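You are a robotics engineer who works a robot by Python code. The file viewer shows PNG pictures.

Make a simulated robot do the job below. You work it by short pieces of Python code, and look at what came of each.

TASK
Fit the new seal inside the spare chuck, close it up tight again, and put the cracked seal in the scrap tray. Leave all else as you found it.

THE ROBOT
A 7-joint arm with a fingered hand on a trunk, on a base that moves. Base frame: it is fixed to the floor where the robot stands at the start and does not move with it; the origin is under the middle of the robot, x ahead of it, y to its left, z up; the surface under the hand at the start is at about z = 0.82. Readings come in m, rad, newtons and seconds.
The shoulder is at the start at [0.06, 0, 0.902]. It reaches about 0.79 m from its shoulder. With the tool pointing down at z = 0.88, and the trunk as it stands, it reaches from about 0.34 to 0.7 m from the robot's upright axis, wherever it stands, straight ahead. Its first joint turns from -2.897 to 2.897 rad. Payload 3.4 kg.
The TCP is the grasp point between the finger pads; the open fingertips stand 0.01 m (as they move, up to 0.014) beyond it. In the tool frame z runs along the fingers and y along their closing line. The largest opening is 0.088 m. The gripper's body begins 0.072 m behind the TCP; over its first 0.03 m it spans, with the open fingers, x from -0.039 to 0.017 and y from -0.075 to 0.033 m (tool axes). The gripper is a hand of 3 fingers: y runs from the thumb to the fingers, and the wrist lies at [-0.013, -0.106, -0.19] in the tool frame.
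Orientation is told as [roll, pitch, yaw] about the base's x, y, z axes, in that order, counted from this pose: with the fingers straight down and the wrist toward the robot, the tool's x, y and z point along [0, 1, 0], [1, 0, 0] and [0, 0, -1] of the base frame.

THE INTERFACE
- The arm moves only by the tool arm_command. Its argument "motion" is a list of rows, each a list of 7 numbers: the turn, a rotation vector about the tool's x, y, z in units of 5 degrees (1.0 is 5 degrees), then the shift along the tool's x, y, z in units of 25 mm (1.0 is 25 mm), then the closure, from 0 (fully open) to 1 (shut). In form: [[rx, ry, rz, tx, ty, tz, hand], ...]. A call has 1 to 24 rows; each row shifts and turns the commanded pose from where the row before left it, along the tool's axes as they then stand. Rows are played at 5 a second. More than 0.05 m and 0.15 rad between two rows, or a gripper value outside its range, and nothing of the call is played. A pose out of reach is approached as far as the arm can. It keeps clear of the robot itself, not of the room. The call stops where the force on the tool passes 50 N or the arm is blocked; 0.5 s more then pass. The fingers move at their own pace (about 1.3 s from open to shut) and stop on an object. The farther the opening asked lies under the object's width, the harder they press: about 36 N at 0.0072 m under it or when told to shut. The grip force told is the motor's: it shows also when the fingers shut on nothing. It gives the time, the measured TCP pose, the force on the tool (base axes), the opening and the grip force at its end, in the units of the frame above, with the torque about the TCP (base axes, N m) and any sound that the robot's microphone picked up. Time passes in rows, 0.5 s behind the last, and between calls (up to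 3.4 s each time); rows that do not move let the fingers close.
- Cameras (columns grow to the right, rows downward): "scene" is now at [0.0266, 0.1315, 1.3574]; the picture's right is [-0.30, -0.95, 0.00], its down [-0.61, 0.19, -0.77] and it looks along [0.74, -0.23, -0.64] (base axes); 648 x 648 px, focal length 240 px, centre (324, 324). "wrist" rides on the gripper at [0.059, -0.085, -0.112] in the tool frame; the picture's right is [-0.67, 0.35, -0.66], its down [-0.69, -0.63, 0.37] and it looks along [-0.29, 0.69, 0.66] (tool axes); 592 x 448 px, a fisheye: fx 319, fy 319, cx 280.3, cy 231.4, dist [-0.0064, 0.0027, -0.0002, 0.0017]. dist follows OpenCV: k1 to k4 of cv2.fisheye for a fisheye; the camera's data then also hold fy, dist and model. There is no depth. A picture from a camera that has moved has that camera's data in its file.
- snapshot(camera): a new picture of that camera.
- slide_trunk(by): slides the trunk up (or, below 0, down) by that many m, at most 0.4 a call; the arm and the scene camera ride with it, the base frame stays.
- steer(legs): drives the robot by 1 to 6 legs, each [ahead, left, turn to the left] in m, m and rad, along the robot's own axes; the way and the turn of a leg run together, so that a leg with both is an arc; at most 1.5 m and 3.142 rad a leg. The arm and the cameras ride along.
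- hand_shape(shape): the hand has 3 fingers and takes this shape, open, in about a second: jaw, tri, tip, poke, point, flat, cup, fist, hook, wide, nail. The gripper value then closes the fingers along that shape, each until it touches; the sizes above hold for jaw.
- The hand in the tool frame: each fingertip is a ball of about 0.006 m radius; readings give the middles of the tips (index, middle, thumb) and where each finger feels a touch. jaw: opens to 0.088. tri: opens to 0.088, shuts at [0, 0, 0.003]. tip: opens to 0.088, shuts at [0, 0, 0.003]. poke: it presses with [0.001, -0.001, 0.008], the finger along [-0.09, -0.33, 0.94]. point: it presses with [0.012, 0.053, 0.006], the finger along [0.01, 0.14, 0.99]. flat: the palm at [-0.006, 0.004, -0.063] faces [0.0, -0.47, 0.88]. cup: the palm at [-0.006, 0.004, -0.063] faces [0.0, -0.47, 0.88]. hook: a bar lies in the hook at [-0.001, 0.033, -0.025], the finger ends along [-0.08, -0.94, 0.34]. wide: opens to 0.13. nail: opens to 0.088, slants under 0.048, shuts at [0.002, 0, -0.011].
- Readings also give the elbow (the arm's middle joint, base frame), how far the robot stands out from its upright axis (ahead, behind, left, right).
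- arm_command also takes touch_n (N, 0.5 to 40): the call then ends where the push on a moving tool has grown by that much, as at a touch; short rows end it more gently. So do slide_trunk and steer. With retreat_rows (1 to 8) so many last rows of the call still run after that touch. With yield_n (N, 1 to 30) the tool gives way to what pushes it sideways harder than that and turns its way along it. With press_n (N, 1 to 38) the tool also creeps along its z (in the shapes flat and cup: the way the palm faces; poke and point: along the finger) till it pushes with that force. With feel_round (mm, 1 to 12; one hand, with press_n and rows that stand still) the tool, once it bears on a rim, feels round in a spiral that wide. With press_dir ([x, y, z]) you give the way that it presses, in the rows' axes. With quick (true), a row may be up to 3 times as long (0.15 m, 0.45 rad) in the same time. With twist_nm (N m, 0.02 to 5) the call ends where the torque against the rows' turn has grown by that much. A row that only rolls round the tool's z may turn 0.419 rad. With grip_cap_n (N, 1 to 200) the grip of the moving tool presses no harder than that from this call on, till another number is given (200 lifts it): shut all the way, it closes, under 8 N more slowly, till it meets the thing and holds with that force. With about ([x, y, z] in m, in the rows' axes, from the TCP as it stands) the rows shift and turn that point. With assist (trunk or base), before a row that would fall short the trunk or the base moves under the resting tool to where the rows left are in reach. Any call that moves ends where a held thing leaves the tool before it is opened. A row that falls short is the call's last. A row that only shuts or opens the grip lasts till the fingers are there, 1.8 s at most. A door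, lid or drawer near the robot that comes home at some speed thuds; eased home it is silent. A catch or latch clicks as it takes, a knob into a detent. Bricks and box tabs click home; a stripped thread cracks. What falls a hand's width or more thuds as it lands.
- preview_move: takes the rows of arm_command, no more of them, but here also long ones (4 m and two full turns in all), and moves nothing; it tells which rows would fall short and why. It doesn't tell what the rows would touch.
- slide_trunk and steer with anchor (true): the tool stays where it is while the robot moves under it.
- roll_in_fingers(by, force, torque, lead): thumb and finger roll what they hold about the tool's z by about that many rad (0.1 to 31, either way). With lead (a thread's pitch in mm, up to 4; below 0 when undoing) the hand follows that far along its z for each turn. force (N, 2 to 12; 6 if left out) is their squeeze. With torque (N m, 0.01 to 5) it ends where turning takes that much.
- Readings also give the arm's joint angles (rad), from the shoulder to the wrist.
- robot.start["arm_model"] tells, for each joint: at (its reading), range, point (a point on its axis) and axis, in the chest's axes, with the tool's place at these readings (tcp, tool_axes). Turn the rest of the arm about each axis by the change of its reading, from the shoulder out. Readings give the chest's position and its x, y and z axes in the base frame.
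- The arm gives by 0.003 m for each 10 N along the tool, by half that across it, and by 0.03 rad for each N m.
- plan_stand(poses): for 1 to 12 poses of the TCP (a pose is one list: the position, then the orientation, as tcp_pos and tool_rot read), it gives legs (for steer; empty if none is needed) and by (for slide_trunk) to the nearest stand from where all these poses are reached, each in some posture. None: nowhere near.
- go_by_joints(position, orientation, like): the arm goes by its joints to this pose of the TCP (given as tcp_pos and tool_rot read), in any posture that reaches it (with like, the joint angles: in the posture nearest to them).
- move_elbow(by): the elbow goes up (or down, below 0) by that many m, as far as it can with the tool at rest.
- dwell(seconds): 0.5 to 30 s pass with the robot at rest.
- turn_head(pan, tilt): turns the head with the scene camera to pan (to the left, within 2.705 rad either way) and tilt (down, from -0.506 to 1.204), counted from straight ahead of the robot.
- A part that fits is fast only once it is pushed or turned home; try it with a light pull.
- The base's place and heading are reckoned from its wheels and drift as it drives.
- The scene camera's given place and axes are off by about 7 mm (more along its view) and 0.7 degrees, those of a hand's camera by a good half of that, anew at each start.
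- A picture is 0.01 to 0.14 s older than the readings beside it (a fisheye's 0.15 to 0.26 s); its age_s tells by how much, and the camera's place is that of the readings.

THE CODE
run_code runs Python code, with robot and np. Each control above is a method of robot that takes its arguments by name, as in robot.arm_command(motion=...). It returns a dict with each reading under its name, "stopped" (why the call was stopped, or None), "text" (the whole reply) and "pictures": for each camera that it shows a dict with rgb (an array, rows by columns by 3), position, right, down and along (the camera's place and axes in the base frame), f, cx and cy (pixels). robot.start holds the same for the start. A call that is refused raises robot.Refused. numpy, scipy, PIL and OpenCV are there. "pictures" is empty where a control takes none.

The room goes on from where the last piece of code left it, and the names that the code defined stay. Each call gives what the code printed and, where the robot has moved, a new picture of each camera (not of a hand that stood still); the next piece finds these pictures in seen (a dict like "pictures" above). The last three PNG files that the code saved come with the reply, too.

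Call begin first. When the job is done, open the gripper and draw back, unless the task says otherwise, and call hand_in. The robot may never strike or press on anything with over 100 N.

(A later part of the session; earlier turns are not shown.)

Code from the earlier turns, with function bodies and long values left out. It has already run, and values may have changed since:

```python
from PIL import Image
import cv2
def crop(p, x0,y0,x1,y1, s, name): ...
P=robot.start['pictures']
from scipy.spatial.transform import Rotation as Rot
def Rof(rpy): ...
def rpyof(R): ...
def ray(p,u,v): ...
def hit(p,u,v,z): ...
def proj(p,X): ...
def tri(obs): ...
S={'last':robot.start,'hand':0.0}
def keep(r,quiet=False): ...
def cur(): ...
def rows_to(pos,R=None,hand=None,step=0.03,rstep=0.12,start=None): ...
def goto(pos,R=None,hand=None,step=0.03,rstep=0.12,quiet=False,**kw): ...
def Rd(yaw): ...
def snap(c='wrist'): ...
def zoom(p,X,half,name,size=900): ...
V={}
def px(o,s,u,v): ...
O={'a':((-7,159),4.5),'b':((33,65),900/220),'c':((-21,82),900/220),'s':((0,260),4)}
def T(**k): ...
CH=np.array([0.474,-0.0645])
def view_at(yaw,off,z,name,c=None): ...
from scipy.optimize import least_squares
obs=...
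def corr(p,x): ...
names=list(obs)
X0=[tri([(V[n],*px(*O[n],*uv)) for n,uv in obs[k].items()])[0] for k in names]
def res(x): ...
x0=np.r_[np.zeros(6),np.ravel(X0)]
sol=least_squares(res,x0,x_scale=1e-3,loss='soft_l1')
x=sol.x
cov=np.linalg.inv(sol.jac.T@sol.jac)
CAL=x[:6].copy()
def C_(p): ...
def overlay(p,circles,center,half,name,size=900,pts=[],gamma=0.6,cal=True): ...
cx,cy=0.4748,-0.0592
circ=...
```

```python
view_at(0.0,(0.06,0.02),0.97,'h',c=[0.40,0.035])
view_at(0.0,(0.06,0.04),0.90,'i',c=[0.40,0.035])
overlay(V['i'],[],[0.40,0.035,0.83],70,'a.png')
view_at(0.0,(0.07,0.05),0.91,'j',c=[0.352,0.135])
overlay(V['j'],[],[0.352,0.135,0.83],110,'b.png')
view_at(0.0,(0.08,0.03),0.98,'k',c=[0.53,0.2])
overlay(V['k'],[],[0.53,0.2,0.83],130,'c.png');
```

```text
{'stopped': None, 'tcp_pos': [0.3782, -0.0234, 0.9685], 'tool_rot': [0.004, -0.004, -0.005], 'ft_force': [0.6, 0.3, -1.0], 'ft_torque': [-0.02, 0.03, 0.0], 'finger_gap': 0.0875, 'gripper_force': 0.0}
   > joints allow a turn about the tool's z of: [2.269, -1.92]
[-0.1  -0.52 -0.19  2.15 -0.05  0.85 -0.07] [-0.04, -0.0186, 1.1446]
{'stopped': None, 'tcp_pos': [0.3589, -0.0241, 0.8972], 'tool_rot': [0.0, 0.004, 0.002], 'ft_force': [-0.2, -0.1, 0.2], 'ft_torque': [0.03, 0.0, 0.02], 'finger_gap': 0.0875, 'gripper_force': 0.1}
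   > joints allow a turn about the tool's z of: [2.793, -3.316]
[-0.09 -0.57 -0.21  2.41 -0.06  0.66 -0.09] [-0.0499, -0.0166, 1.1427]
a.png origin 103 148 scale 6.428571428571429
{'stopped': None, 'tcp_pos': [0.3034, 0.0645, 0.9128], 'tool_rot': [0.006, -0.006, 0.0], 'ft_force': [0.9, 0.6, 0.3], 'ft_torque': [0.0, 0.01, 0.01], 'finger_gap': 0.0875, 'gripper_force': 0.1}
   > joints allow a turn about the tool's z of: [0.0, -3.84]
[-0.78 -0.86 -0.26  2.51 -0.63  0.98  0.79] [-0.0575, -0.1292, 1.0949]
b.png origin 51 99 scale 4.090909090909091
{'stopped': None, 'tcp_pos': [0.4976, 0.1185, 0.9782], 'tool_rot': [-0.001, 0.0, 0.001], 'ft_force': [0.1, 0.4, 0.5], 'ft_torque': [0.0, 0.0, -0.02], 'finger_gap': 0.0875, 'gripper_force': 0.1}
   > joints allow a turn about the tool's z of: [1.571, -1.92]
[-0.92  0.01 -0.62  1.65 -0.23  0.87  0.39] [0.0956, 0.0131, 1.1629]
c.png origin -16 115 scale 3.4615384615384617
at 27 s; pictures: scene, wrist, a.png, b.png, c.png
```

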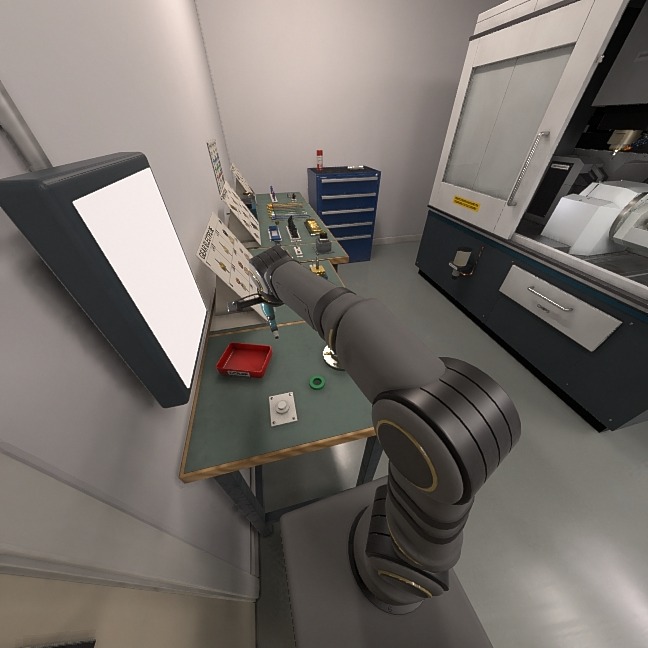

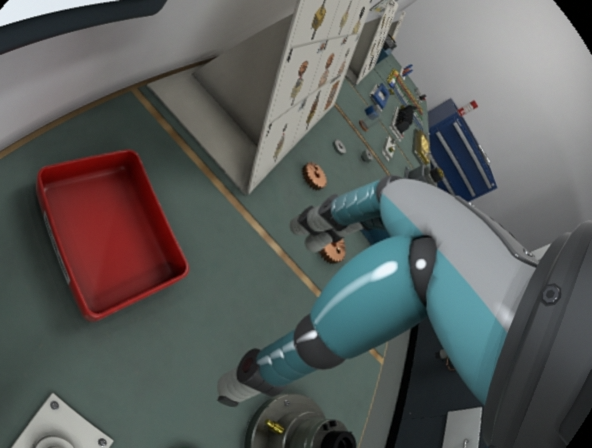

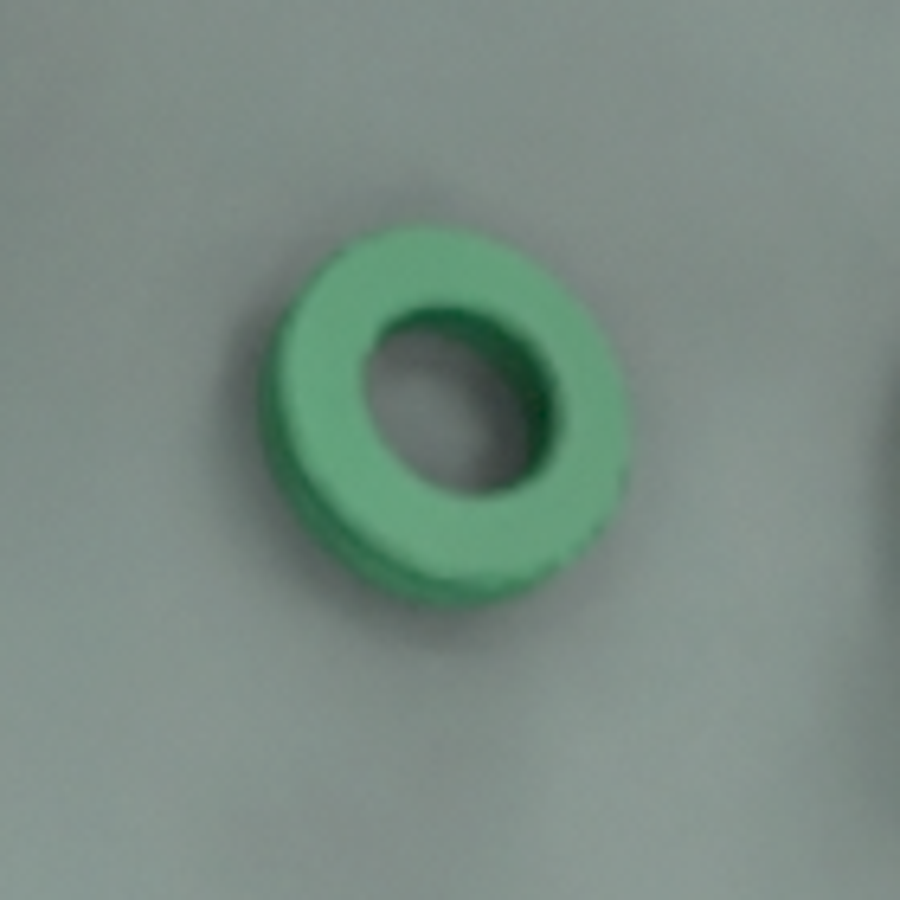

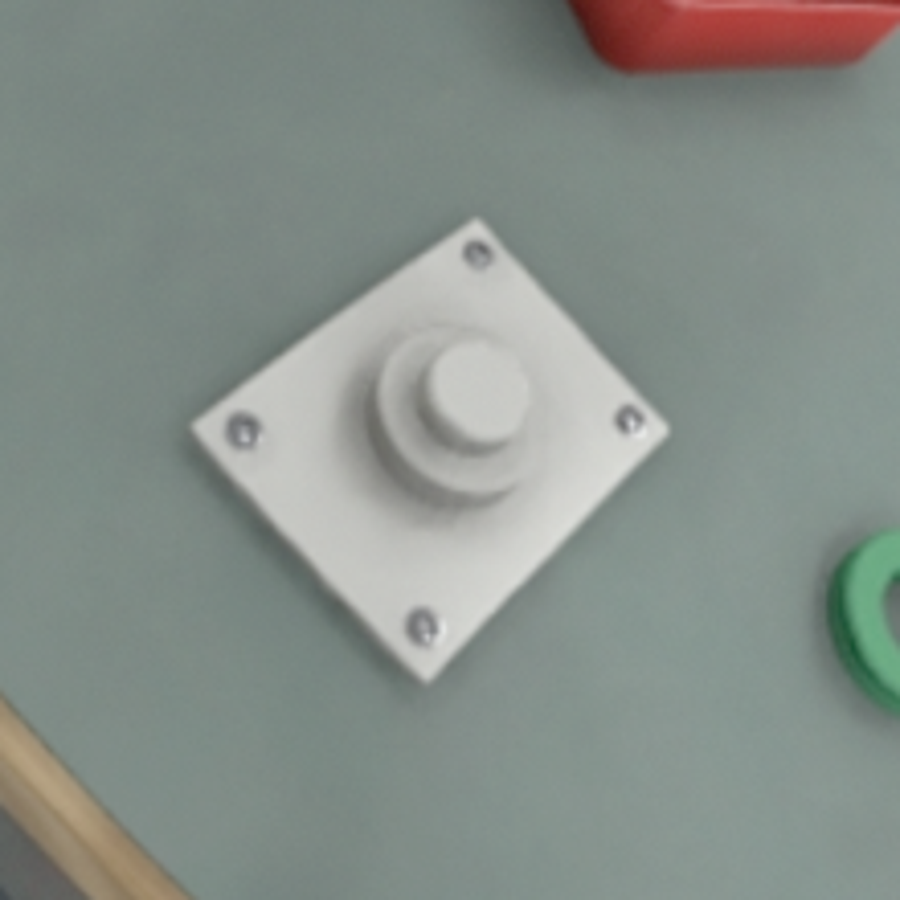

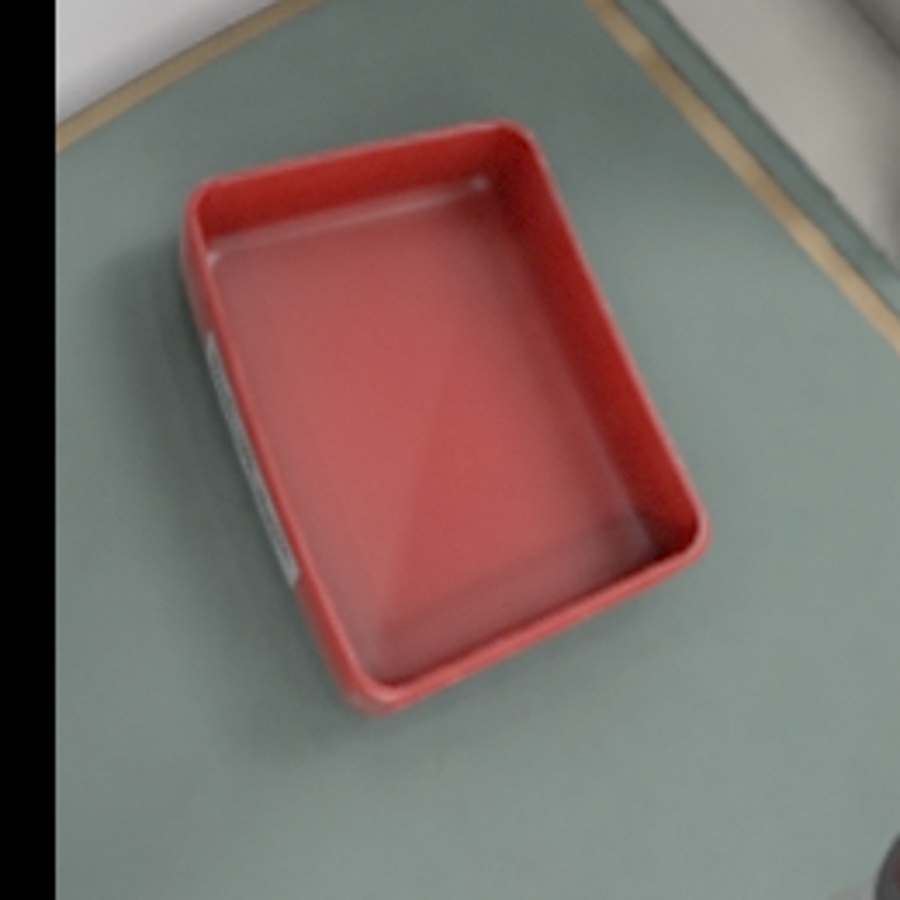

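```python
def green_mask(p):
    a=p['rgb'].astype(float); return (a[...,1]-np.maximum(a[...,0],a[...,2]))>0.25*a[...,1]+2
from scipy import ndimage as ni
def seal_center(p,guess):
    m=green_mask(p); lab,n=ni.label(m); uv=proj(C_(p),guess)[0]
    best=None
    for i in range(1,n+1):
        mm=lab==i
        if mm.sum()<200: continue
        f=ni.binary_fill_holes(mm); c=np.array(ni.center_of_mass(f))[::-1]
        if best is None or np.linalg.norm(c-uv)<np.linalg.norm(best[0]-uv): best=(c,f)
    return best
ob=[]
for n in 'shi':
    c,f=seal_center(V[n],[0.4,0.035,0.83]); ob.append((C_(V[n]),*c)); print(n,c)
print(tri(ob))
overlay(V['h'],[],[0.352,0.135,0.83],110,'a.png')
overlay(V['j'],[],[0.49,0.215,0.84],70,'b.png',gamma=0.8)
Image.fromarray(V['j']['rgb']).save('c.png')
```

```text
s [ 97.47104946 374.12846803]
h [127.40531742 263.54584916]
i [171.29746589 212.5037037 ]
(array([0.40131586, 0.03884486, 0.83192648]), [np.float64(7.049408753606227e-05), np.float64(0.0003292058427522746), np.float64(0.000357135127728774)])
a.png origin -102 113 scale 4.090909090909091
b.png origin 125 3 scale 6.428571428571429
at 27 s; pictures: a.png, b.png, c.png
```

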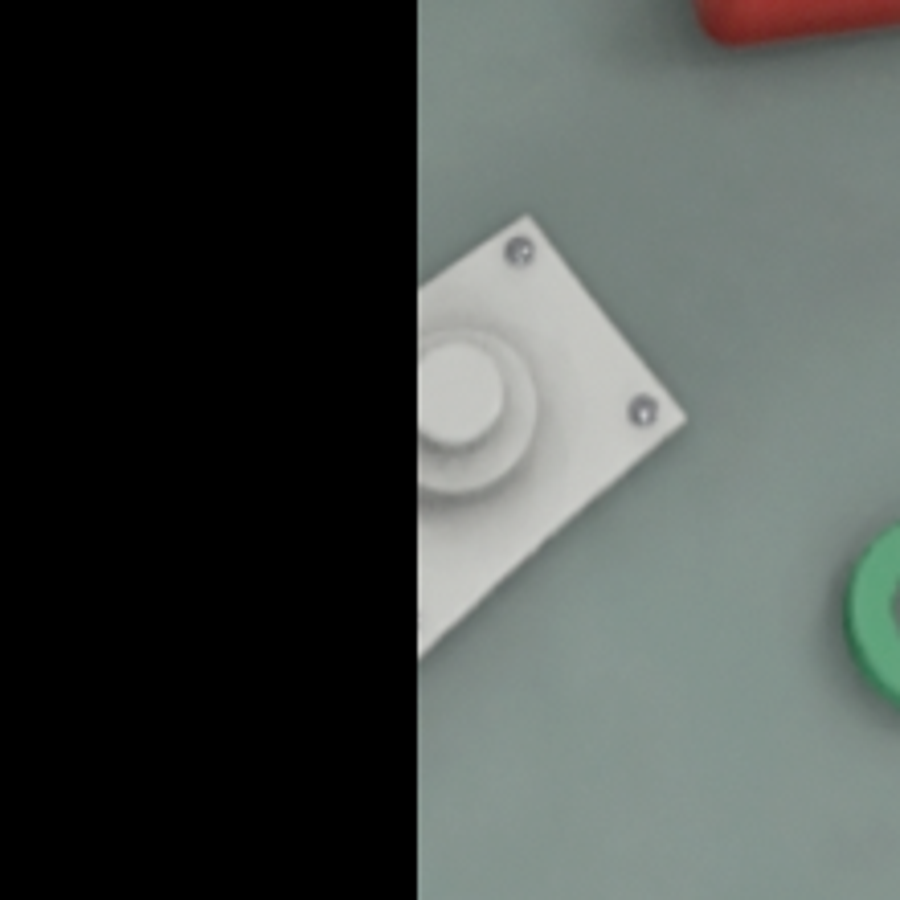

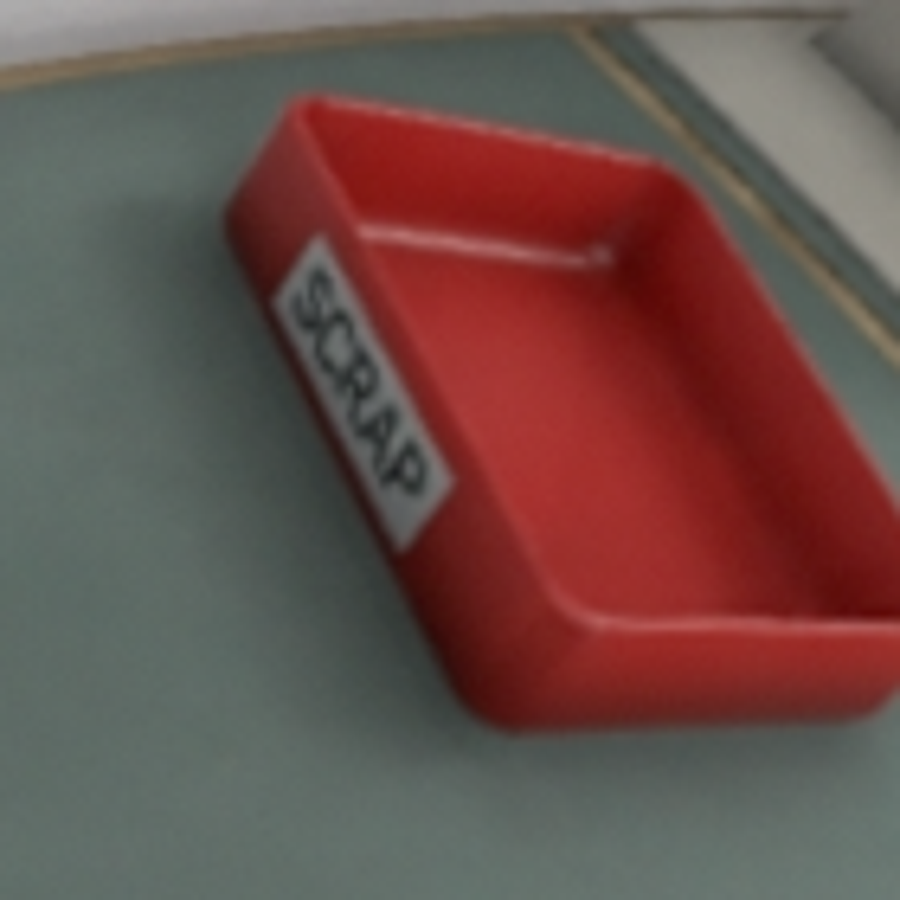

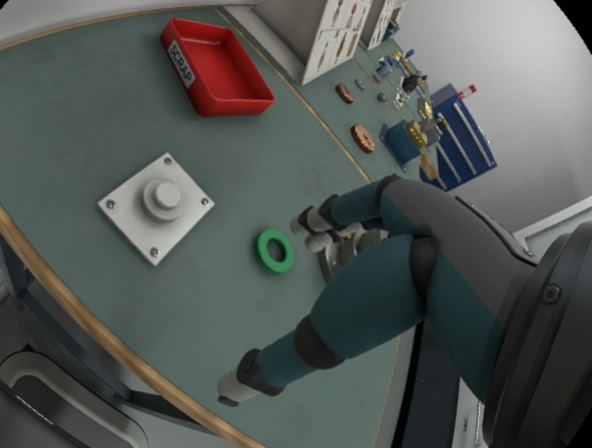

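```python
O.update({'j':((51,99),900/220),'h':((-102,113),900/220),'k':((-16,115),900/260),'i':((103,148),900/140)})
def TC(**k):
    X,e=tri([(C_(V[n]),*px(*O[n],*uv)) for n,uv in k.items()]); print(np.round(X,4),np.round(e,4)); return X
PEG=TC(j=(478,391),h=(454,393))
TC(j=(478,254),h=(519,251));TC(j=(630,419),h=(643,410));TC(j=(476,217),h=(527,213));TC(j=(669,428),h=(687,418))
for uv in [(195,185),(525,122),(710,545),(375,705)]: print('tray',hit(C_(V['k']),*px(*O['k'],*uv),0.855))
x_,y_=PEG[:2]
overlay(V['j'],[(x_,y_,PEG[2],0.0095),(x_,y_,PEG[2]-0.008,0.0095),(x_,y_,PEG[2]-0.008,0.016),(x_,y_,0.83,0.016)],PEG,45,'a.png')
overlay(V['i'],[(0.4013,0.0388,0.835,0.018),(0.4013,0.0388,0.835,0.0097),(0.4013,0.0388,0.828,0.018)],[0.4013,0.0388,0.832],45,'b.png')
goto([0.47,0.07,0.95],Rd(0))
goto([0.47,0.07,0.86],Rd(0),hand=0.9)
r=goto([0.47,0.07,0.82],Rd(0),step=0.003,touch_n=2)
print(r['fingertips'])
goto([0.47,0.07,0.87],Rd(0))
```

```text
[0.3566 0.139  0.8432] [0.0003 0.0003]
[0.3911 0.1602 0.8293] [0.0004 0.0004]
[0.3884 0.1144 0.8291] [0.0002 0.0002]
[0.3984 0.1667 0.8285] [0.0004 0.0004]
[0.3948 0.107  0.8281] [0. 0.]
tray [0.51797801 0.28980223 0.855     ]
tray [0.60255337 0.24919529 0.855     ]
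tray [0.54845593 0.13594533 0.855     ]
tray [0.46259083 0.17521519 0.855     ]
a.png origin 122 149 scale 10.0
b.png origin 126 167 scale 10.0
{'stopped': None, 'tcp_pos': [0.4702, 0.0689, 0.9525], 'tool_rot': [-0.001, -0.001, 0.001], 'ft_force': [0.2, 0.1, 0.5], 'ft_torque': [-0.01, 0.0, 0.0], 'finger_gap': 0.0875, 'gripper_force': 0.0}
   > joints allow a turn about the tool's z of: [2.094, -0.698]
{'stopped': None, 'tcp_pos': [0.4723, 0.0709, 0.8581], 'tool_rot': [-0.003, 0.0, -0.006], 'ft_force': [-0.7, 0.3, -0.2], 'ft_torque': [0.0, -0.01, 0.0], 'finger_gap': 0.0092, 'gripper_force': 0.2}
   > joints allow a turn about the tool's z of: [2.618, 0.0]
{'stopped': "stopped in row 12: the force on the tool changed by as much as was asked; the commanded pose now lies on the row's line, as far along as the tool got", 'tcp_pos': [0.4694, 0.0704, 0.8298], 'tool_rot': [-0.005, 0.001, 0.004], 'ft_force': [-1.2, 0.3, 0.7], 'ft_torque': [0.01, 0.03, 0.0], 'finger_gap': 0.0084, 'gripper_force': 0.1}
   > touch: [[0.0088, 0.011, 0.011], -, [0.0028, -0.014, 0.0098]]
   > joints allow a turn about the tool's z of: [0.0, 0.0]
   > stopped in row 12: the force on the tool changed by as much as was asked; the commanded pose now lies on the row's line, as far along as the tool got
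[[0.0055, 0.0101, 0.0029], [-0.0092, 0.0101, 0.0036], [0.0003, -0.0108, 0.0027]]
{'stopped': None, 'tcp_pos': [0.4702, 0.0674, 0.8706], 'tool_rot': [0.002, -0.002, -0.005], 'ft_force': [-1.0, -0.6, 0.0], 'ft_torque': [0.01, 0.03, -0.01], 'finger_gap': 0.0084, 'gripper_force': 0.0}
   > joints allow a turn about the tool's z of: [2.443, 0.0]
at 34 s; pictures: scene, wrist, a.png, b.png
```

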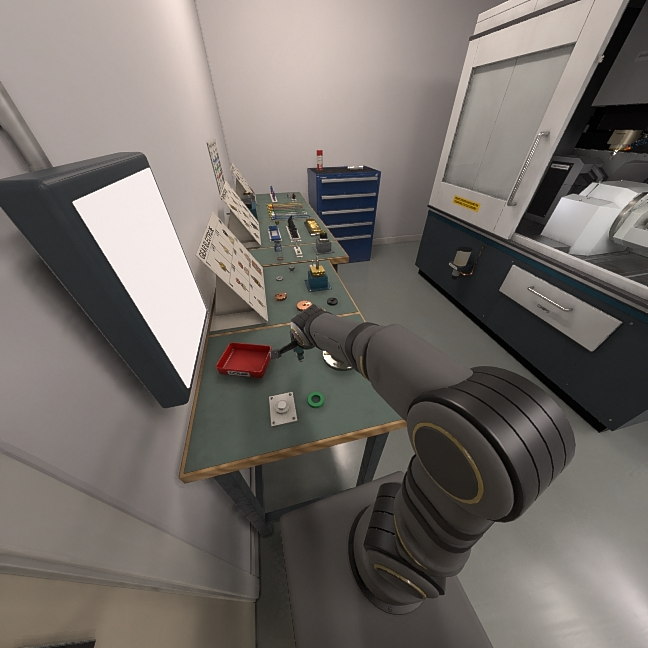

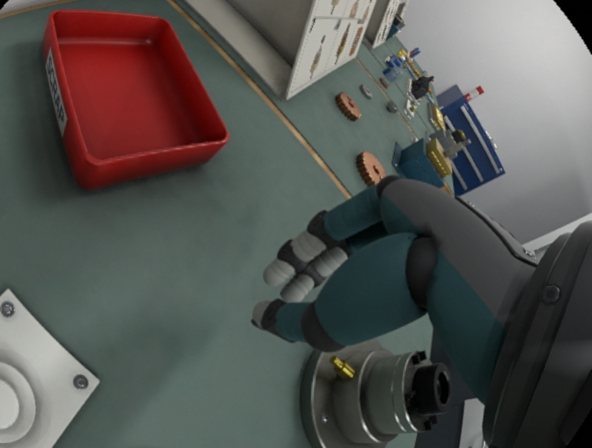

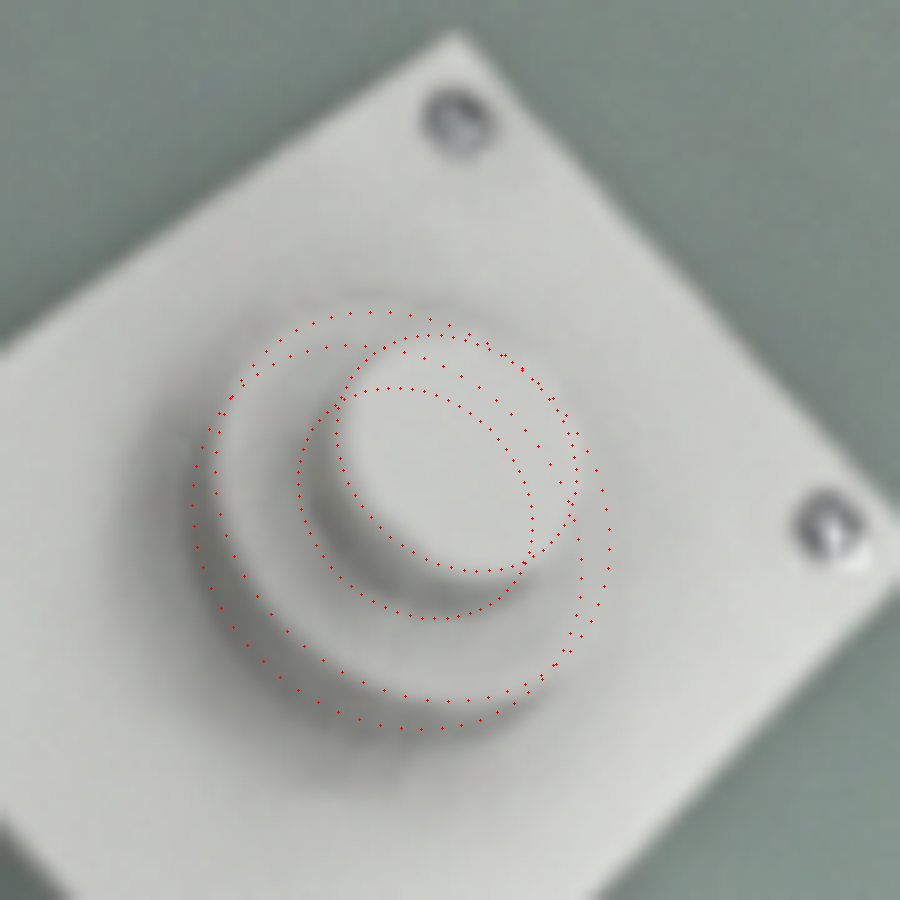

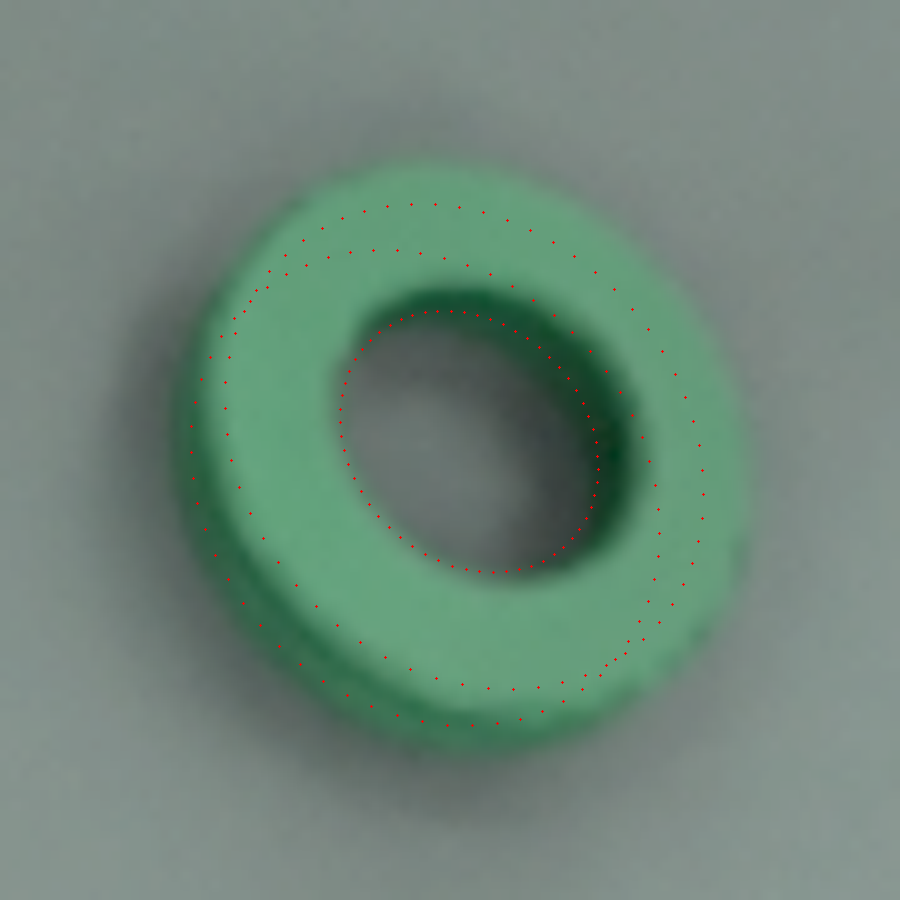

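```python
goto([0.44,0.03,0.96],Rd(0),hand=0)
view_at(0.0,(0.05,0.0),0.96,'l',c=[0.37,0.04])
sc=snap('scene')
a=np.concatenate([P['scene']['rgb'][320:440,200:400],sc['rgb'][320:440,200:400]],0)
Image.fromarray(a).resize((1000,1200),Image.LANCZOS).save('a.png')
c,f=seal_center(V['l'],[0.37,0.04,0.83]); print(c,hit(C_(V['l']),*c,0.832))
```

```text
{'stopped': None, 'tcp_pos': [0.4394, 0.0306, 0.9591], 'tool_rot': [0.006, 0.001, 0.002], 'ft_force': [0.2, 1.1, 0.5], 'ft_torque': [0.0, 0.0, 0.0], 'finger_gap': 0.0867, 'gripper_force': 0.0}
   > joints allow a turn about the tool's z of: [2.094, -2.269]
{'stopped': None, 'tcp_pos': [0.3691, -0.0103, 0.9612], 'tool_rot': [-0.004, 0.002, 0.007], 'ft_force': [0.1, 0.4, 0.8], 'ft_torque': [0.03, 0.0, 0.02], 'finger_gap': 0.0868, 'gripper_force': 0.2}
   > joints allow a turn about the tool's z of: [2.443, -2.443]
[-0.67 -0.66 -0.5   2.19 -0.49  0.93  0.33] [-0.0388, -0.0961, 1.1274]
[ 96.85436034 290.82160248] [0.35322134 0.05603071 0.832     ]
at 37 s; pictures: scene, wrist, a.png
```

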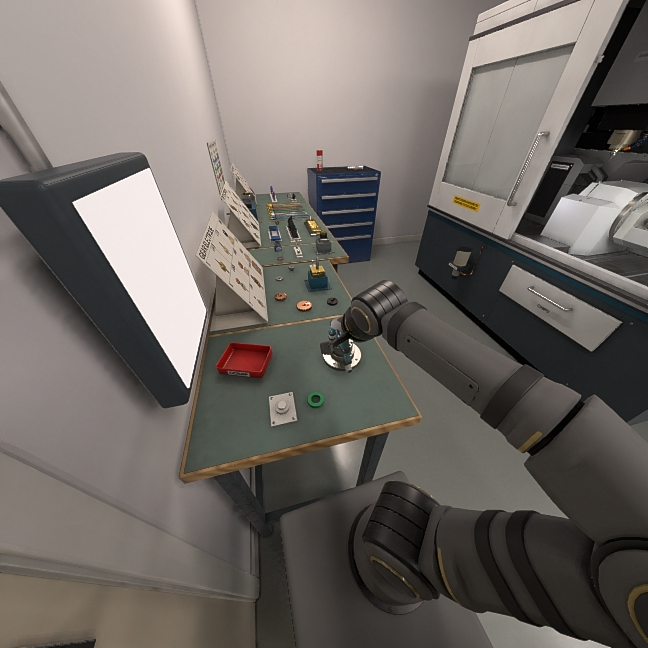

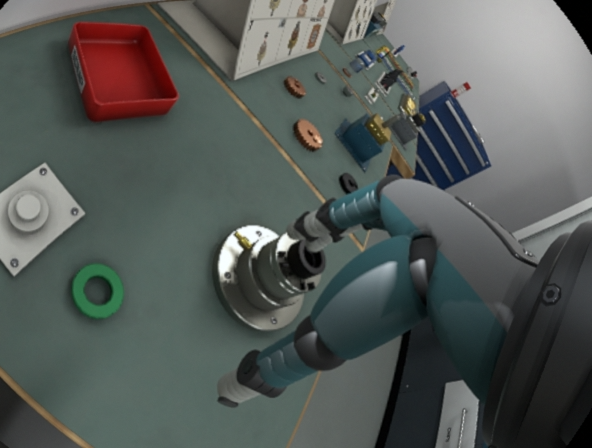

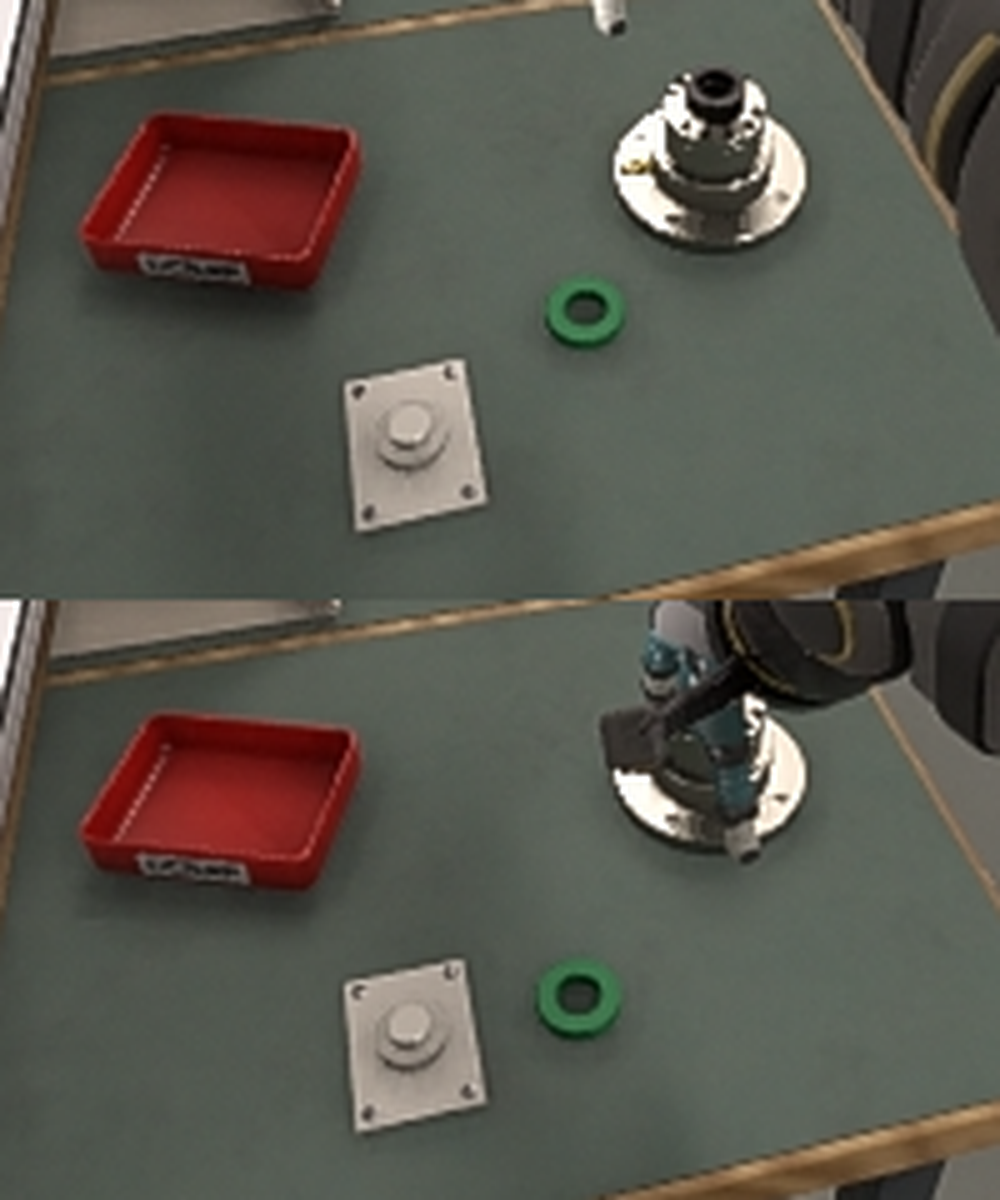

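```python
J0=[0.012,-0.171,0.023,1.719,-0.003,0.946,0.012]
goto([0.42,-0.03,0.99],Rd(0),quiet=True)
r=keep(robot.go_by_joints(position=[0.44,-0.10,0.98],orientation=[0,0,0],like=[0.2,-0.17,0,1.75,0,0.9,0.2]))
print(r['joint angles'])
am=robot.start['arm_model']
def fk(r):
    q=np.array(r['joint angles'])-np.array(am['at'])
    Tm=np.eye(4)
    for i in range(7):
        Ri=Rot.from_rotvec(np.array(am['axis'][i])/np.linalg.norm(am['axis'][i])*q[i]).as_matrix();pt=np.array(am['point'][i])
        Ti=np.eye(4);Ti[:3,:3]=Ri;Ti[:3,3]=pt-Ri@pt;Tm=Tm@Ti
    Rc=np.array(r['chest axes']).T
    p=Rc@(Tm[:3,:3]@np.array(am['tcp'])+Tm[:3,3])+np.array(r['chest position'])
    return p,Rc@Tm[:3,:3]@np.array(am['tool_axes']).T
for i in range(5):
    r=keep(robot.arm_command(motion=[[0,0,0,0,0,-0.8,0],[0,0,0,0,0,0.8,0],[0,0,0,0,0,0,0]]),True)
    p=snap(); c,f=seal_center(p,[0.353,0.056,0.83]) if False else (None,None)
    g=cv2.cvtColor(p['rgb'],cv2.COLOR_RGB2GRAY).astype(np.float32)[120:330,20:200]
    if i==0: g0=g
    print(r['tcp_pos'],r['tool_rot'],np.round(fk(r)[0],4),np.round(rpyof(fk(r)[1]),3),np.round(cv2.phaseCorrelate(g0,g)[0],2),p['position'])
```

```text
{'stopped': None, 'tcp_pos': [0.4408, -0.0989, 0.9796], 'tool_rot': [-0.001, 0.0, -0.002], 'ft_force': [-0.1, -0.6, 0.8], 'ft_torque': [-0.02, -0.01, -0.01], 'finger_gap': 0.0868, 'gripper_force': 0.0}
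[-0.208, -0.222, -0.51, 1.852, 0.11, 0.869, -0.368]
[0.4408, -0.1018, 0.9792] [-0.001, 0.0, -0.004] [ 0.4416 -0.1021  0.9815] [-0.002 -0.    -0.003] [0. 0.] [ 0.3561 -0.0417  1.0908]
[0.4395, -0.1012, 0.9805] [-0.001, 0.0, -0.004] [ 0.4403 -0.1017  0.9813] [-0.001  0.    -0.004] [ 1.33 -0.56] [ 0.3547 -0.0412  1.0921]
[0.4396, -0.101, 0.9784] [-0.001, 0.0, -0.004] [ 0.4413 -0.1002  0.9797] [-0.003  0.001 -0.001] [1.98 0.03] [ 0.3556 -0.0401  1.0914]
[0.4401, -0.102, 0.9802] [-0.003, 0.0, -0.004] [ 0.4414 -0.1025  0.9807] [-0.004  0.002 -0.003] [ 0.17 -0.36] [ 0.3546 -0.0418  1.0909]
[0.4416, -0.0999, 0.9804] [-0.003, 0.0, -0.004] [ 0.4424 -0.1014  0.9811] [-0.003  0.002 -0.004] [-0.06  1.75] [ 0.3575 -0.0401  1.0924]
at 45 s; pictures: scene, wrist
```

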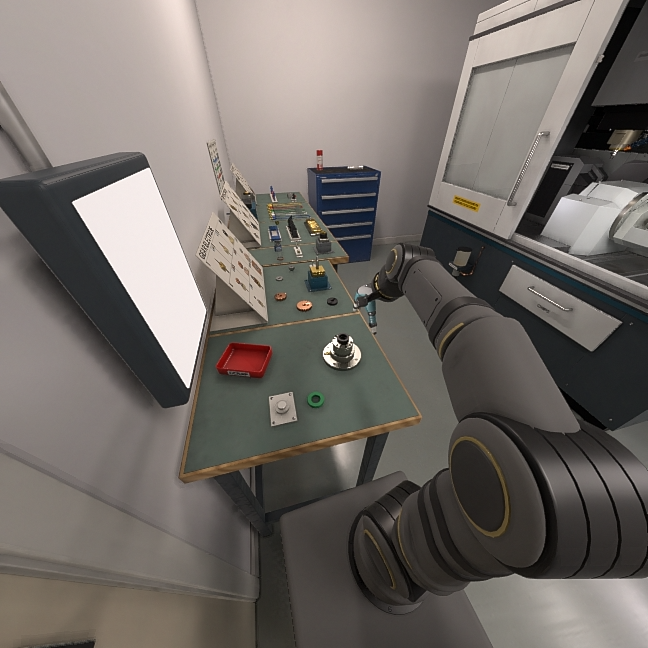

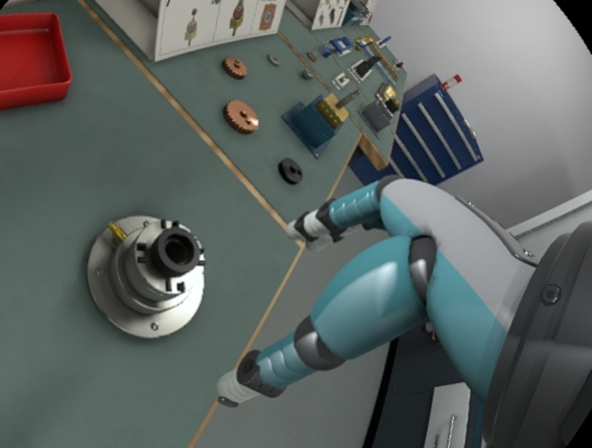

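```python
r=keep(robot.hand_shape(shape='tip')); print(r['fingertips'])
S['hand']=0
r=goto([0.4745,-0.061,0.93],Rd(0),hand=0.83)
r=keep(robot.arm_command(motion=[[0]*6+[0.83]]*3));print(r['fingertips'])
V['m']=snap()
r=goto([0.4745,-0.061,0.895],Rd(0),step=0.002,touch_n=2);print(r['fingertips'])
V['n']=snap()
tips=[cur()[0]+cur()[1]@np.array(t) for t in r['fingertips']]
overlay(V['n'],[(cx,cy,0.9,0.0165)],[cx,cy,0.9],90,'a.png',pts=tips)
goto([0.4745,-0.061,0.925],Rd(0))
```

```text
{'stopped': None, 'tcp_pos': [0.4416, -0.0998, 0.9804], 'tool_rot': [-0.003, 0.0, -0.004], 'ft_force': [0.2, 0.3, 0.1], 'ft_torque': [0.0, 0.0, -0.02], 'finger_gap': 0.082, 'gripper_force': 0.0}
[[-0.0001, 0.0483, 0.0018], [-0.0074, -0.0036, -0.0371], [-0.0006, -0.0498, 0.0014]]
{'stopped': None, 'tcp_pos': [0.4743, -0.0609, 0.9306], 'tool_rot': [0.003, -0.001, 0.006], 'ft_force': [0.2, 0.5, 0.0], 'ft_torque': [0.02, -0.02, -0.01], 'finger_gap': 0.0244, 'gripper_force': 13.3}
   > joints allow a turn about the tool's z of: [2.443, -1.92]
{'stopped': None, 'tcp_pos': [0.4741, -0.0611, 0.9306], 'tool_rot': [0.003, -0.001, 0.006], 'ft_force': [-0.3, -0.7, 0.0], 'ft_torque': [-0.02, -0.03, -0.01], 'finger_gap': 0.0116, 'gripper_force': 0.0}
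   > mean force: [0.04, -0.13, -0.09]
   > joints allow a turn about the tool's z of: [2.443, -1.92]
[[0.0, 0.0125, 0.0038], [-0.0073, -0.0036, -0.04], [-0.0001, -0.0133, 0.0033]]
{'stopped': "stopped in row 14: the force on the tool changed by as much as was asked; the commanded pose now lies on the row's line, as far along as the tool got", 'tcp_pos': [0.4742, -0.0605, 0.9071], 'tool_rot': [0.002, -0.003, 0.004], 'ft_force': [-1.3, -0.7, 2.0], 'ft_torque': [-0.01, 0.03, 0.01], 'finger_gap': 0.0148, 'gripper_force': 0.0}
   > touch: [[0.0034, 0.0136, 0.0096], -, [-0.0005, -0.0142, 0.0097]]
   > joints allow a turn about the tool's z of: [2.443, -2.094]
   > stopped in row 14: the force on the tool changed by as much as was asked; the commanded pose now lies on the row's line, as far along as the tool got
[[-0.0004, 0.0117, 0.0027], [-0.0073, -0.0036, -0.04], [-0.0001, -0.0133, 0.0033]]
a.png origin 172 209 scale 5.0
{'stopped': None, 'tcp_pos': [0.4737, -0.0628, 0.9251], 'tool_rot': [-0.006, -0.001, -0.006], 'ft_force': [0.7, -0.3, -0.1], 'ft_torque': [0.02, -0.03, -0.03], 'finger_gap': 0.012, 'gripper_force': 0.1}
   > joints allow a turn about the tool's z of: [2.443, -1.92]
at 52 s; pictures: scene, wrist, a.png
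```

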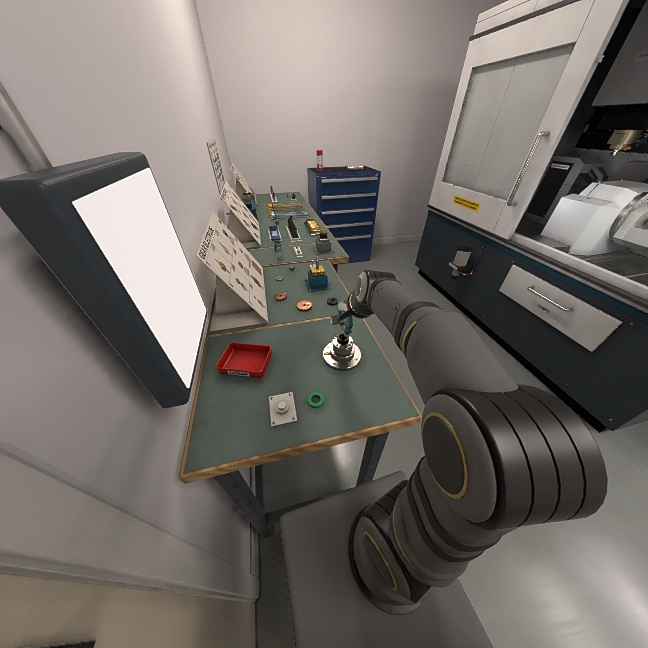

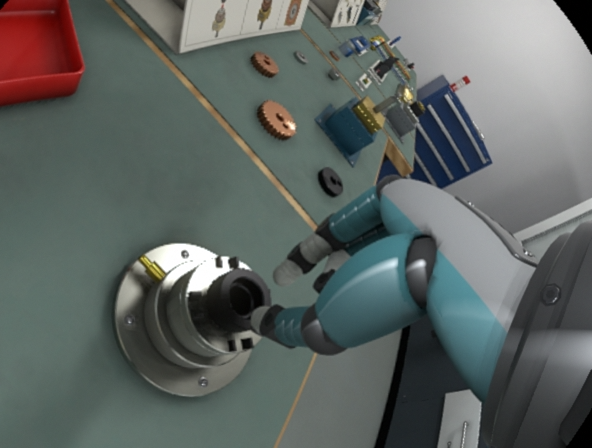

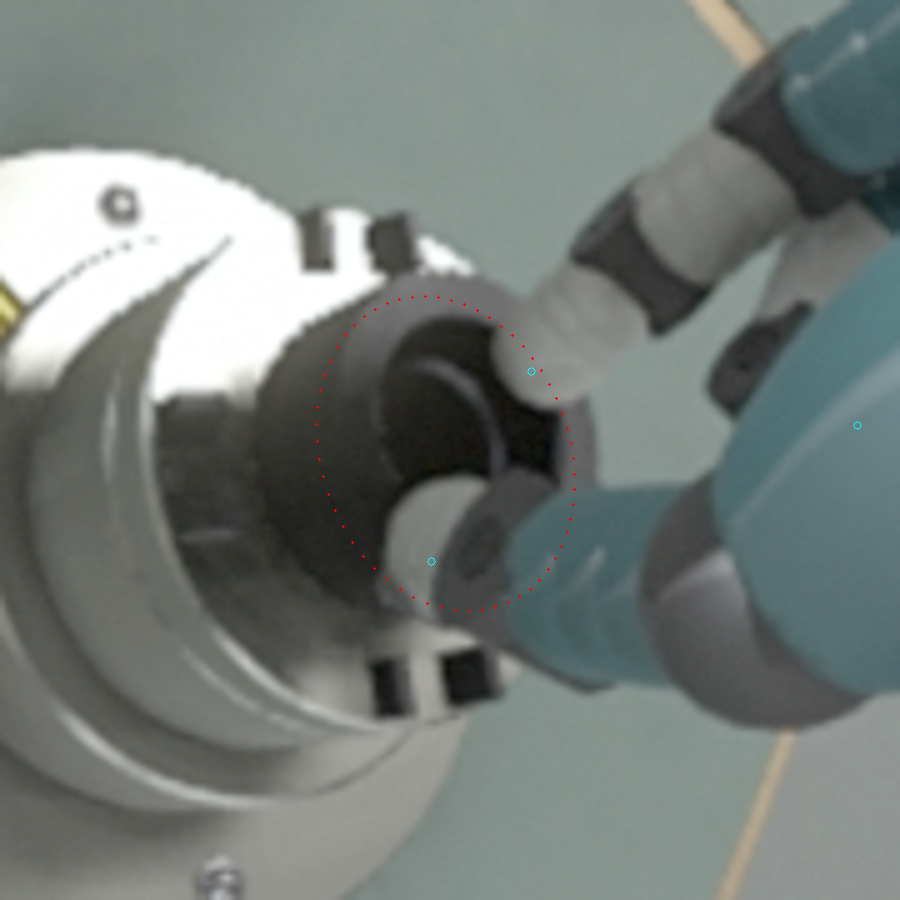

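```python
V['o']=snap()
PTS={'A':[0.4435,-0.0255,0.831],'B':[0.4391,-0.0915,0.831],'C':[0.505,-0.096,0.831],'D':[0.5095,-0.030,0.831],
 'P1':[0.3911,0.1602,0.828],'P2':[0.3884,0.1144,0.828],'P3':[0.3225,0.1175,0.828],'P4':[0.325,0.1635,0.828]}
tiles=[];det={}
for n,p in V.items():
    for k,X in PTS.items():
        u,v=proj(C_(p),X)[0]
        if not(14<u<578 and 14<v<434): continue
        a=p['rgb'].astype(float); ch=ni.gaussian_filter((a[...,2]-a[...,1])/(a.mean(2)+20),1.5)
        iu,iv=int(round(u)),int(round(v)); W=ch[iv-12:iv+13,iu-12:iu+13]; W=W-np.median(W)
        Wc=W.copy(); yy,xx=np.mgrid[-12:13,-12:13]; Wc[np.hypot(xx,yy)>8]=-1
        j=np.unravel_index(Wc.argmax(),W.shape)
        m=np.clip(W-0.35*W[j],0,None)*(np.hypot(xx-xx[j],yy-yy[j])<7)
        du,dv=(m*xx).sum()/m.sum(),(m*yy).sum()/m.sum()
        det[(n,k)]=(iu+du,iv+dv)
        t=cv2.resize(p['rgb'][iv-12:iv+13,iu-12:iu+13].astype(np.uint8),(125,125),interpolation=cv2.INTER_CUBIC)
        cv2.drawMarker(t,(int((12.5+du)*5),int((12.5+dv)*5)),(255,0,0),cv2.MARKER_CROSS,9,1)
        cv2.putText(t,n+k,(2,14),0,0.5,(255,255,0),1); tiles.append(t)
while len(tiles)%10: tiles.append(np.zeros_like(tiles[0]))
Image.fromarray(np.concatenate([np.concatenate(tiles[i:i+10],1) for i in range(0,len(tiles),10)],0)).save('a.png')
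```

```text
at 52 s; pictures: a.png
```

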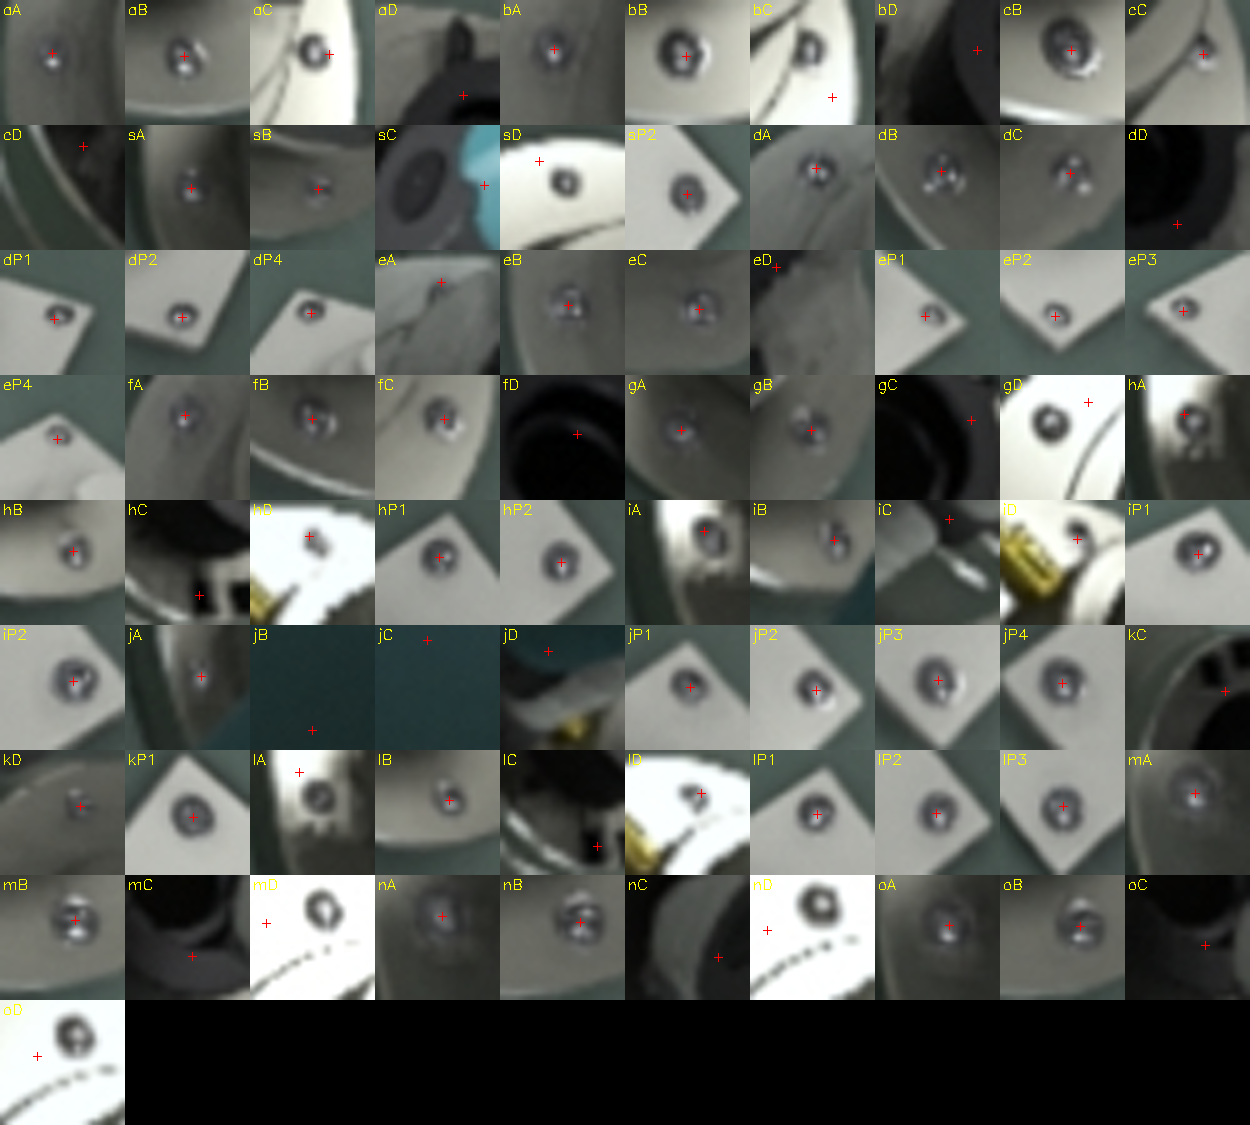

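```python
good='aA aB bA bB cB sA sB sP2 dA dB dC dP2 dP4 eB eC eP2 eP3 fA fB fC gA gB hB hP1 hP2 iB iP1 iP2 jP1 jP2 jP3 jP4 kD kP1 lB lP1 lP2 lP3 mA mB nA nB oA oB'.split()
OB=[(g[0],g[1:],det[(g[0],g[1:])]) for g in good]
man={'aC':(63,52),'bC':(58,50),'sD':(65,58),'gD':(51,49),'hA':(67,46),'lA':(69,47),'mD':(73,35),'nD':(70,30),'oD':(74,36),'dP1':(60,65),'eP1':(57,65)}
for g,(a,b) in man.items():
    u,v=np.round(proj(C_(V[g[0]]),PTS[g[1:]])[0]); OB.append((g[0],g[1:],(u+a/5-12.5,v+b/5-12.5)))
for n,uv in obs['top'].items(): OB.append((n,'top',px(*O[n],*uv)))
OB.append(('n','top',px((172,209),5,470,430)))
OB+= [('j','peg',px(*O['j'],478,391)),('h','peg',px(*O['h'],454,393))]
PT=dict(PTS); PT['top']=[0.4745,-0.061,0.8977]; PT['peg']=list(PEG)
pn=list(PT); vn=sorted(set(o[0] for o in OB))
# nominal wrist camera in tool frame
s0=robot.start;Rs=Rof(s0['tool_rot']);w=s0['pictures']['wrist']
camT=dict(w);camT['position']=Rs.T@(w['position']-np.array(s0['tcp_pos']))
for k in ['right','down','along']: camT[k]=Rs.T@w[k]
print(camT['position'])
def res2(x):
    r=[];Xs=x[7:7+3*len(pn)].reshape(-1,3);dv=x[7+3*len(pn):].reshape(-1,6)
    cams={}
    for i,n in enumerate(vn):
        cams[n]=corr(V[n],x[:6]+dv[i]); cams[n]['f']=cams[n]['fy']=319*(1+x[6])
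    for n,k,uv in OB: r+=list((proj(cams[n],Xs[pn.index(k)])[0]-uv)/(0.4 if k not in('top','peg') else 0.7))
    r+=list((proj(corr(camT,x[:6]),[-0.0002,0.0121,0.0033])[0]-px((172,209),5,548,352))/1.5)
    r+=[(Xs[pn.index('top')][2]-0.8977)/0.0006]
    r+=list((Xs[:4,2]-Xs[:4,2].mean())/0.0003)+list((Xs[4:8,2]-Xs[4:8,2].mean())/0.0003)
    r+=list((Xs[:4,:2].mean(0)-Xs[pn.index('top')][:2])/0.0003)
    r+=list(x[:3]/0.003)+list(x[3:6]/0.006)+[x[6]/0.002]
    r+=list((dv/np.array([.0006]*3+[.002]*3)).ravel())
    return np.array(r)
x0=np.r_[CAL,0,np.ravel([PT[k] for k in pn]),np.zeros(6*len(vn))]
sol=least_squares(res2,x0,x_scale=1e-3,max_nfev=20);x=sol.x
rr=res2(x);print(np.sqrt(np.mean(rr[:2*len(OB)]**2)),rr[2*len(OB):2*len(OB)+3]);print(np.round(x[:7],4))
for i,k in enumerate(pn): print(k,np.round(x[7+3*i:10+3*i],4))
print(np.round(x[7+3*len(pn):].reshape(-1,6).std(0),4))
cov=np.linalg.inv(sol.jac.T@sol.jac);print(np.round(np.sqrt(np.diag(cov))[:37],4))
```

```text
[ 0.05911036 -0.08468966 -0.11032569]
0.45650728049304806 [ 1.10974485 -0.64146873  0.49112474]
[-0.0021 -0.003  -0.0019 -0.002  -0.0001  0.0076  0.0008]
A [ 0.4444 -0.0246  0.8328]
B [ 0.4401 -0.0906  0.8326]
C [ 0.5061 -0.0948  0.8325]
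D [ 0.5107 -0.0284  0.8328]
P1 [0.3925 0.1593 0.8249]
P2 [0.3894 0.1135 0.8248]
P3 [0.3237 0.1178 0.8248]
P4 [0.3266 0.1637 0.8247]
top [ 0.4755 -0.0597  0.898 ]
peg [0.3579 0.1386 0.8384]
[0.0004 0.0005 0.0003 0.0011 0.0009 0.0007]
[0.0007 0.0006 0.0008 0.0022 0.0025 0.0021 0.0018 0.0005 0.0005 0.0007
 0.0005 0.0005 0.0006 0.0005 0.0005 0.0007 0.0005 0.0005 0.0007 0.0007
 0.0006 0.0009 0.0006 0.0006 0.0009 0.0007 0.0006 0.0009 0.0008 0.0007
 0.0009 0.0005 0.0005 0.0005 0.0011 0.0008 0.0017]
at 52 s; pictures: none, as the robot has not moved
```

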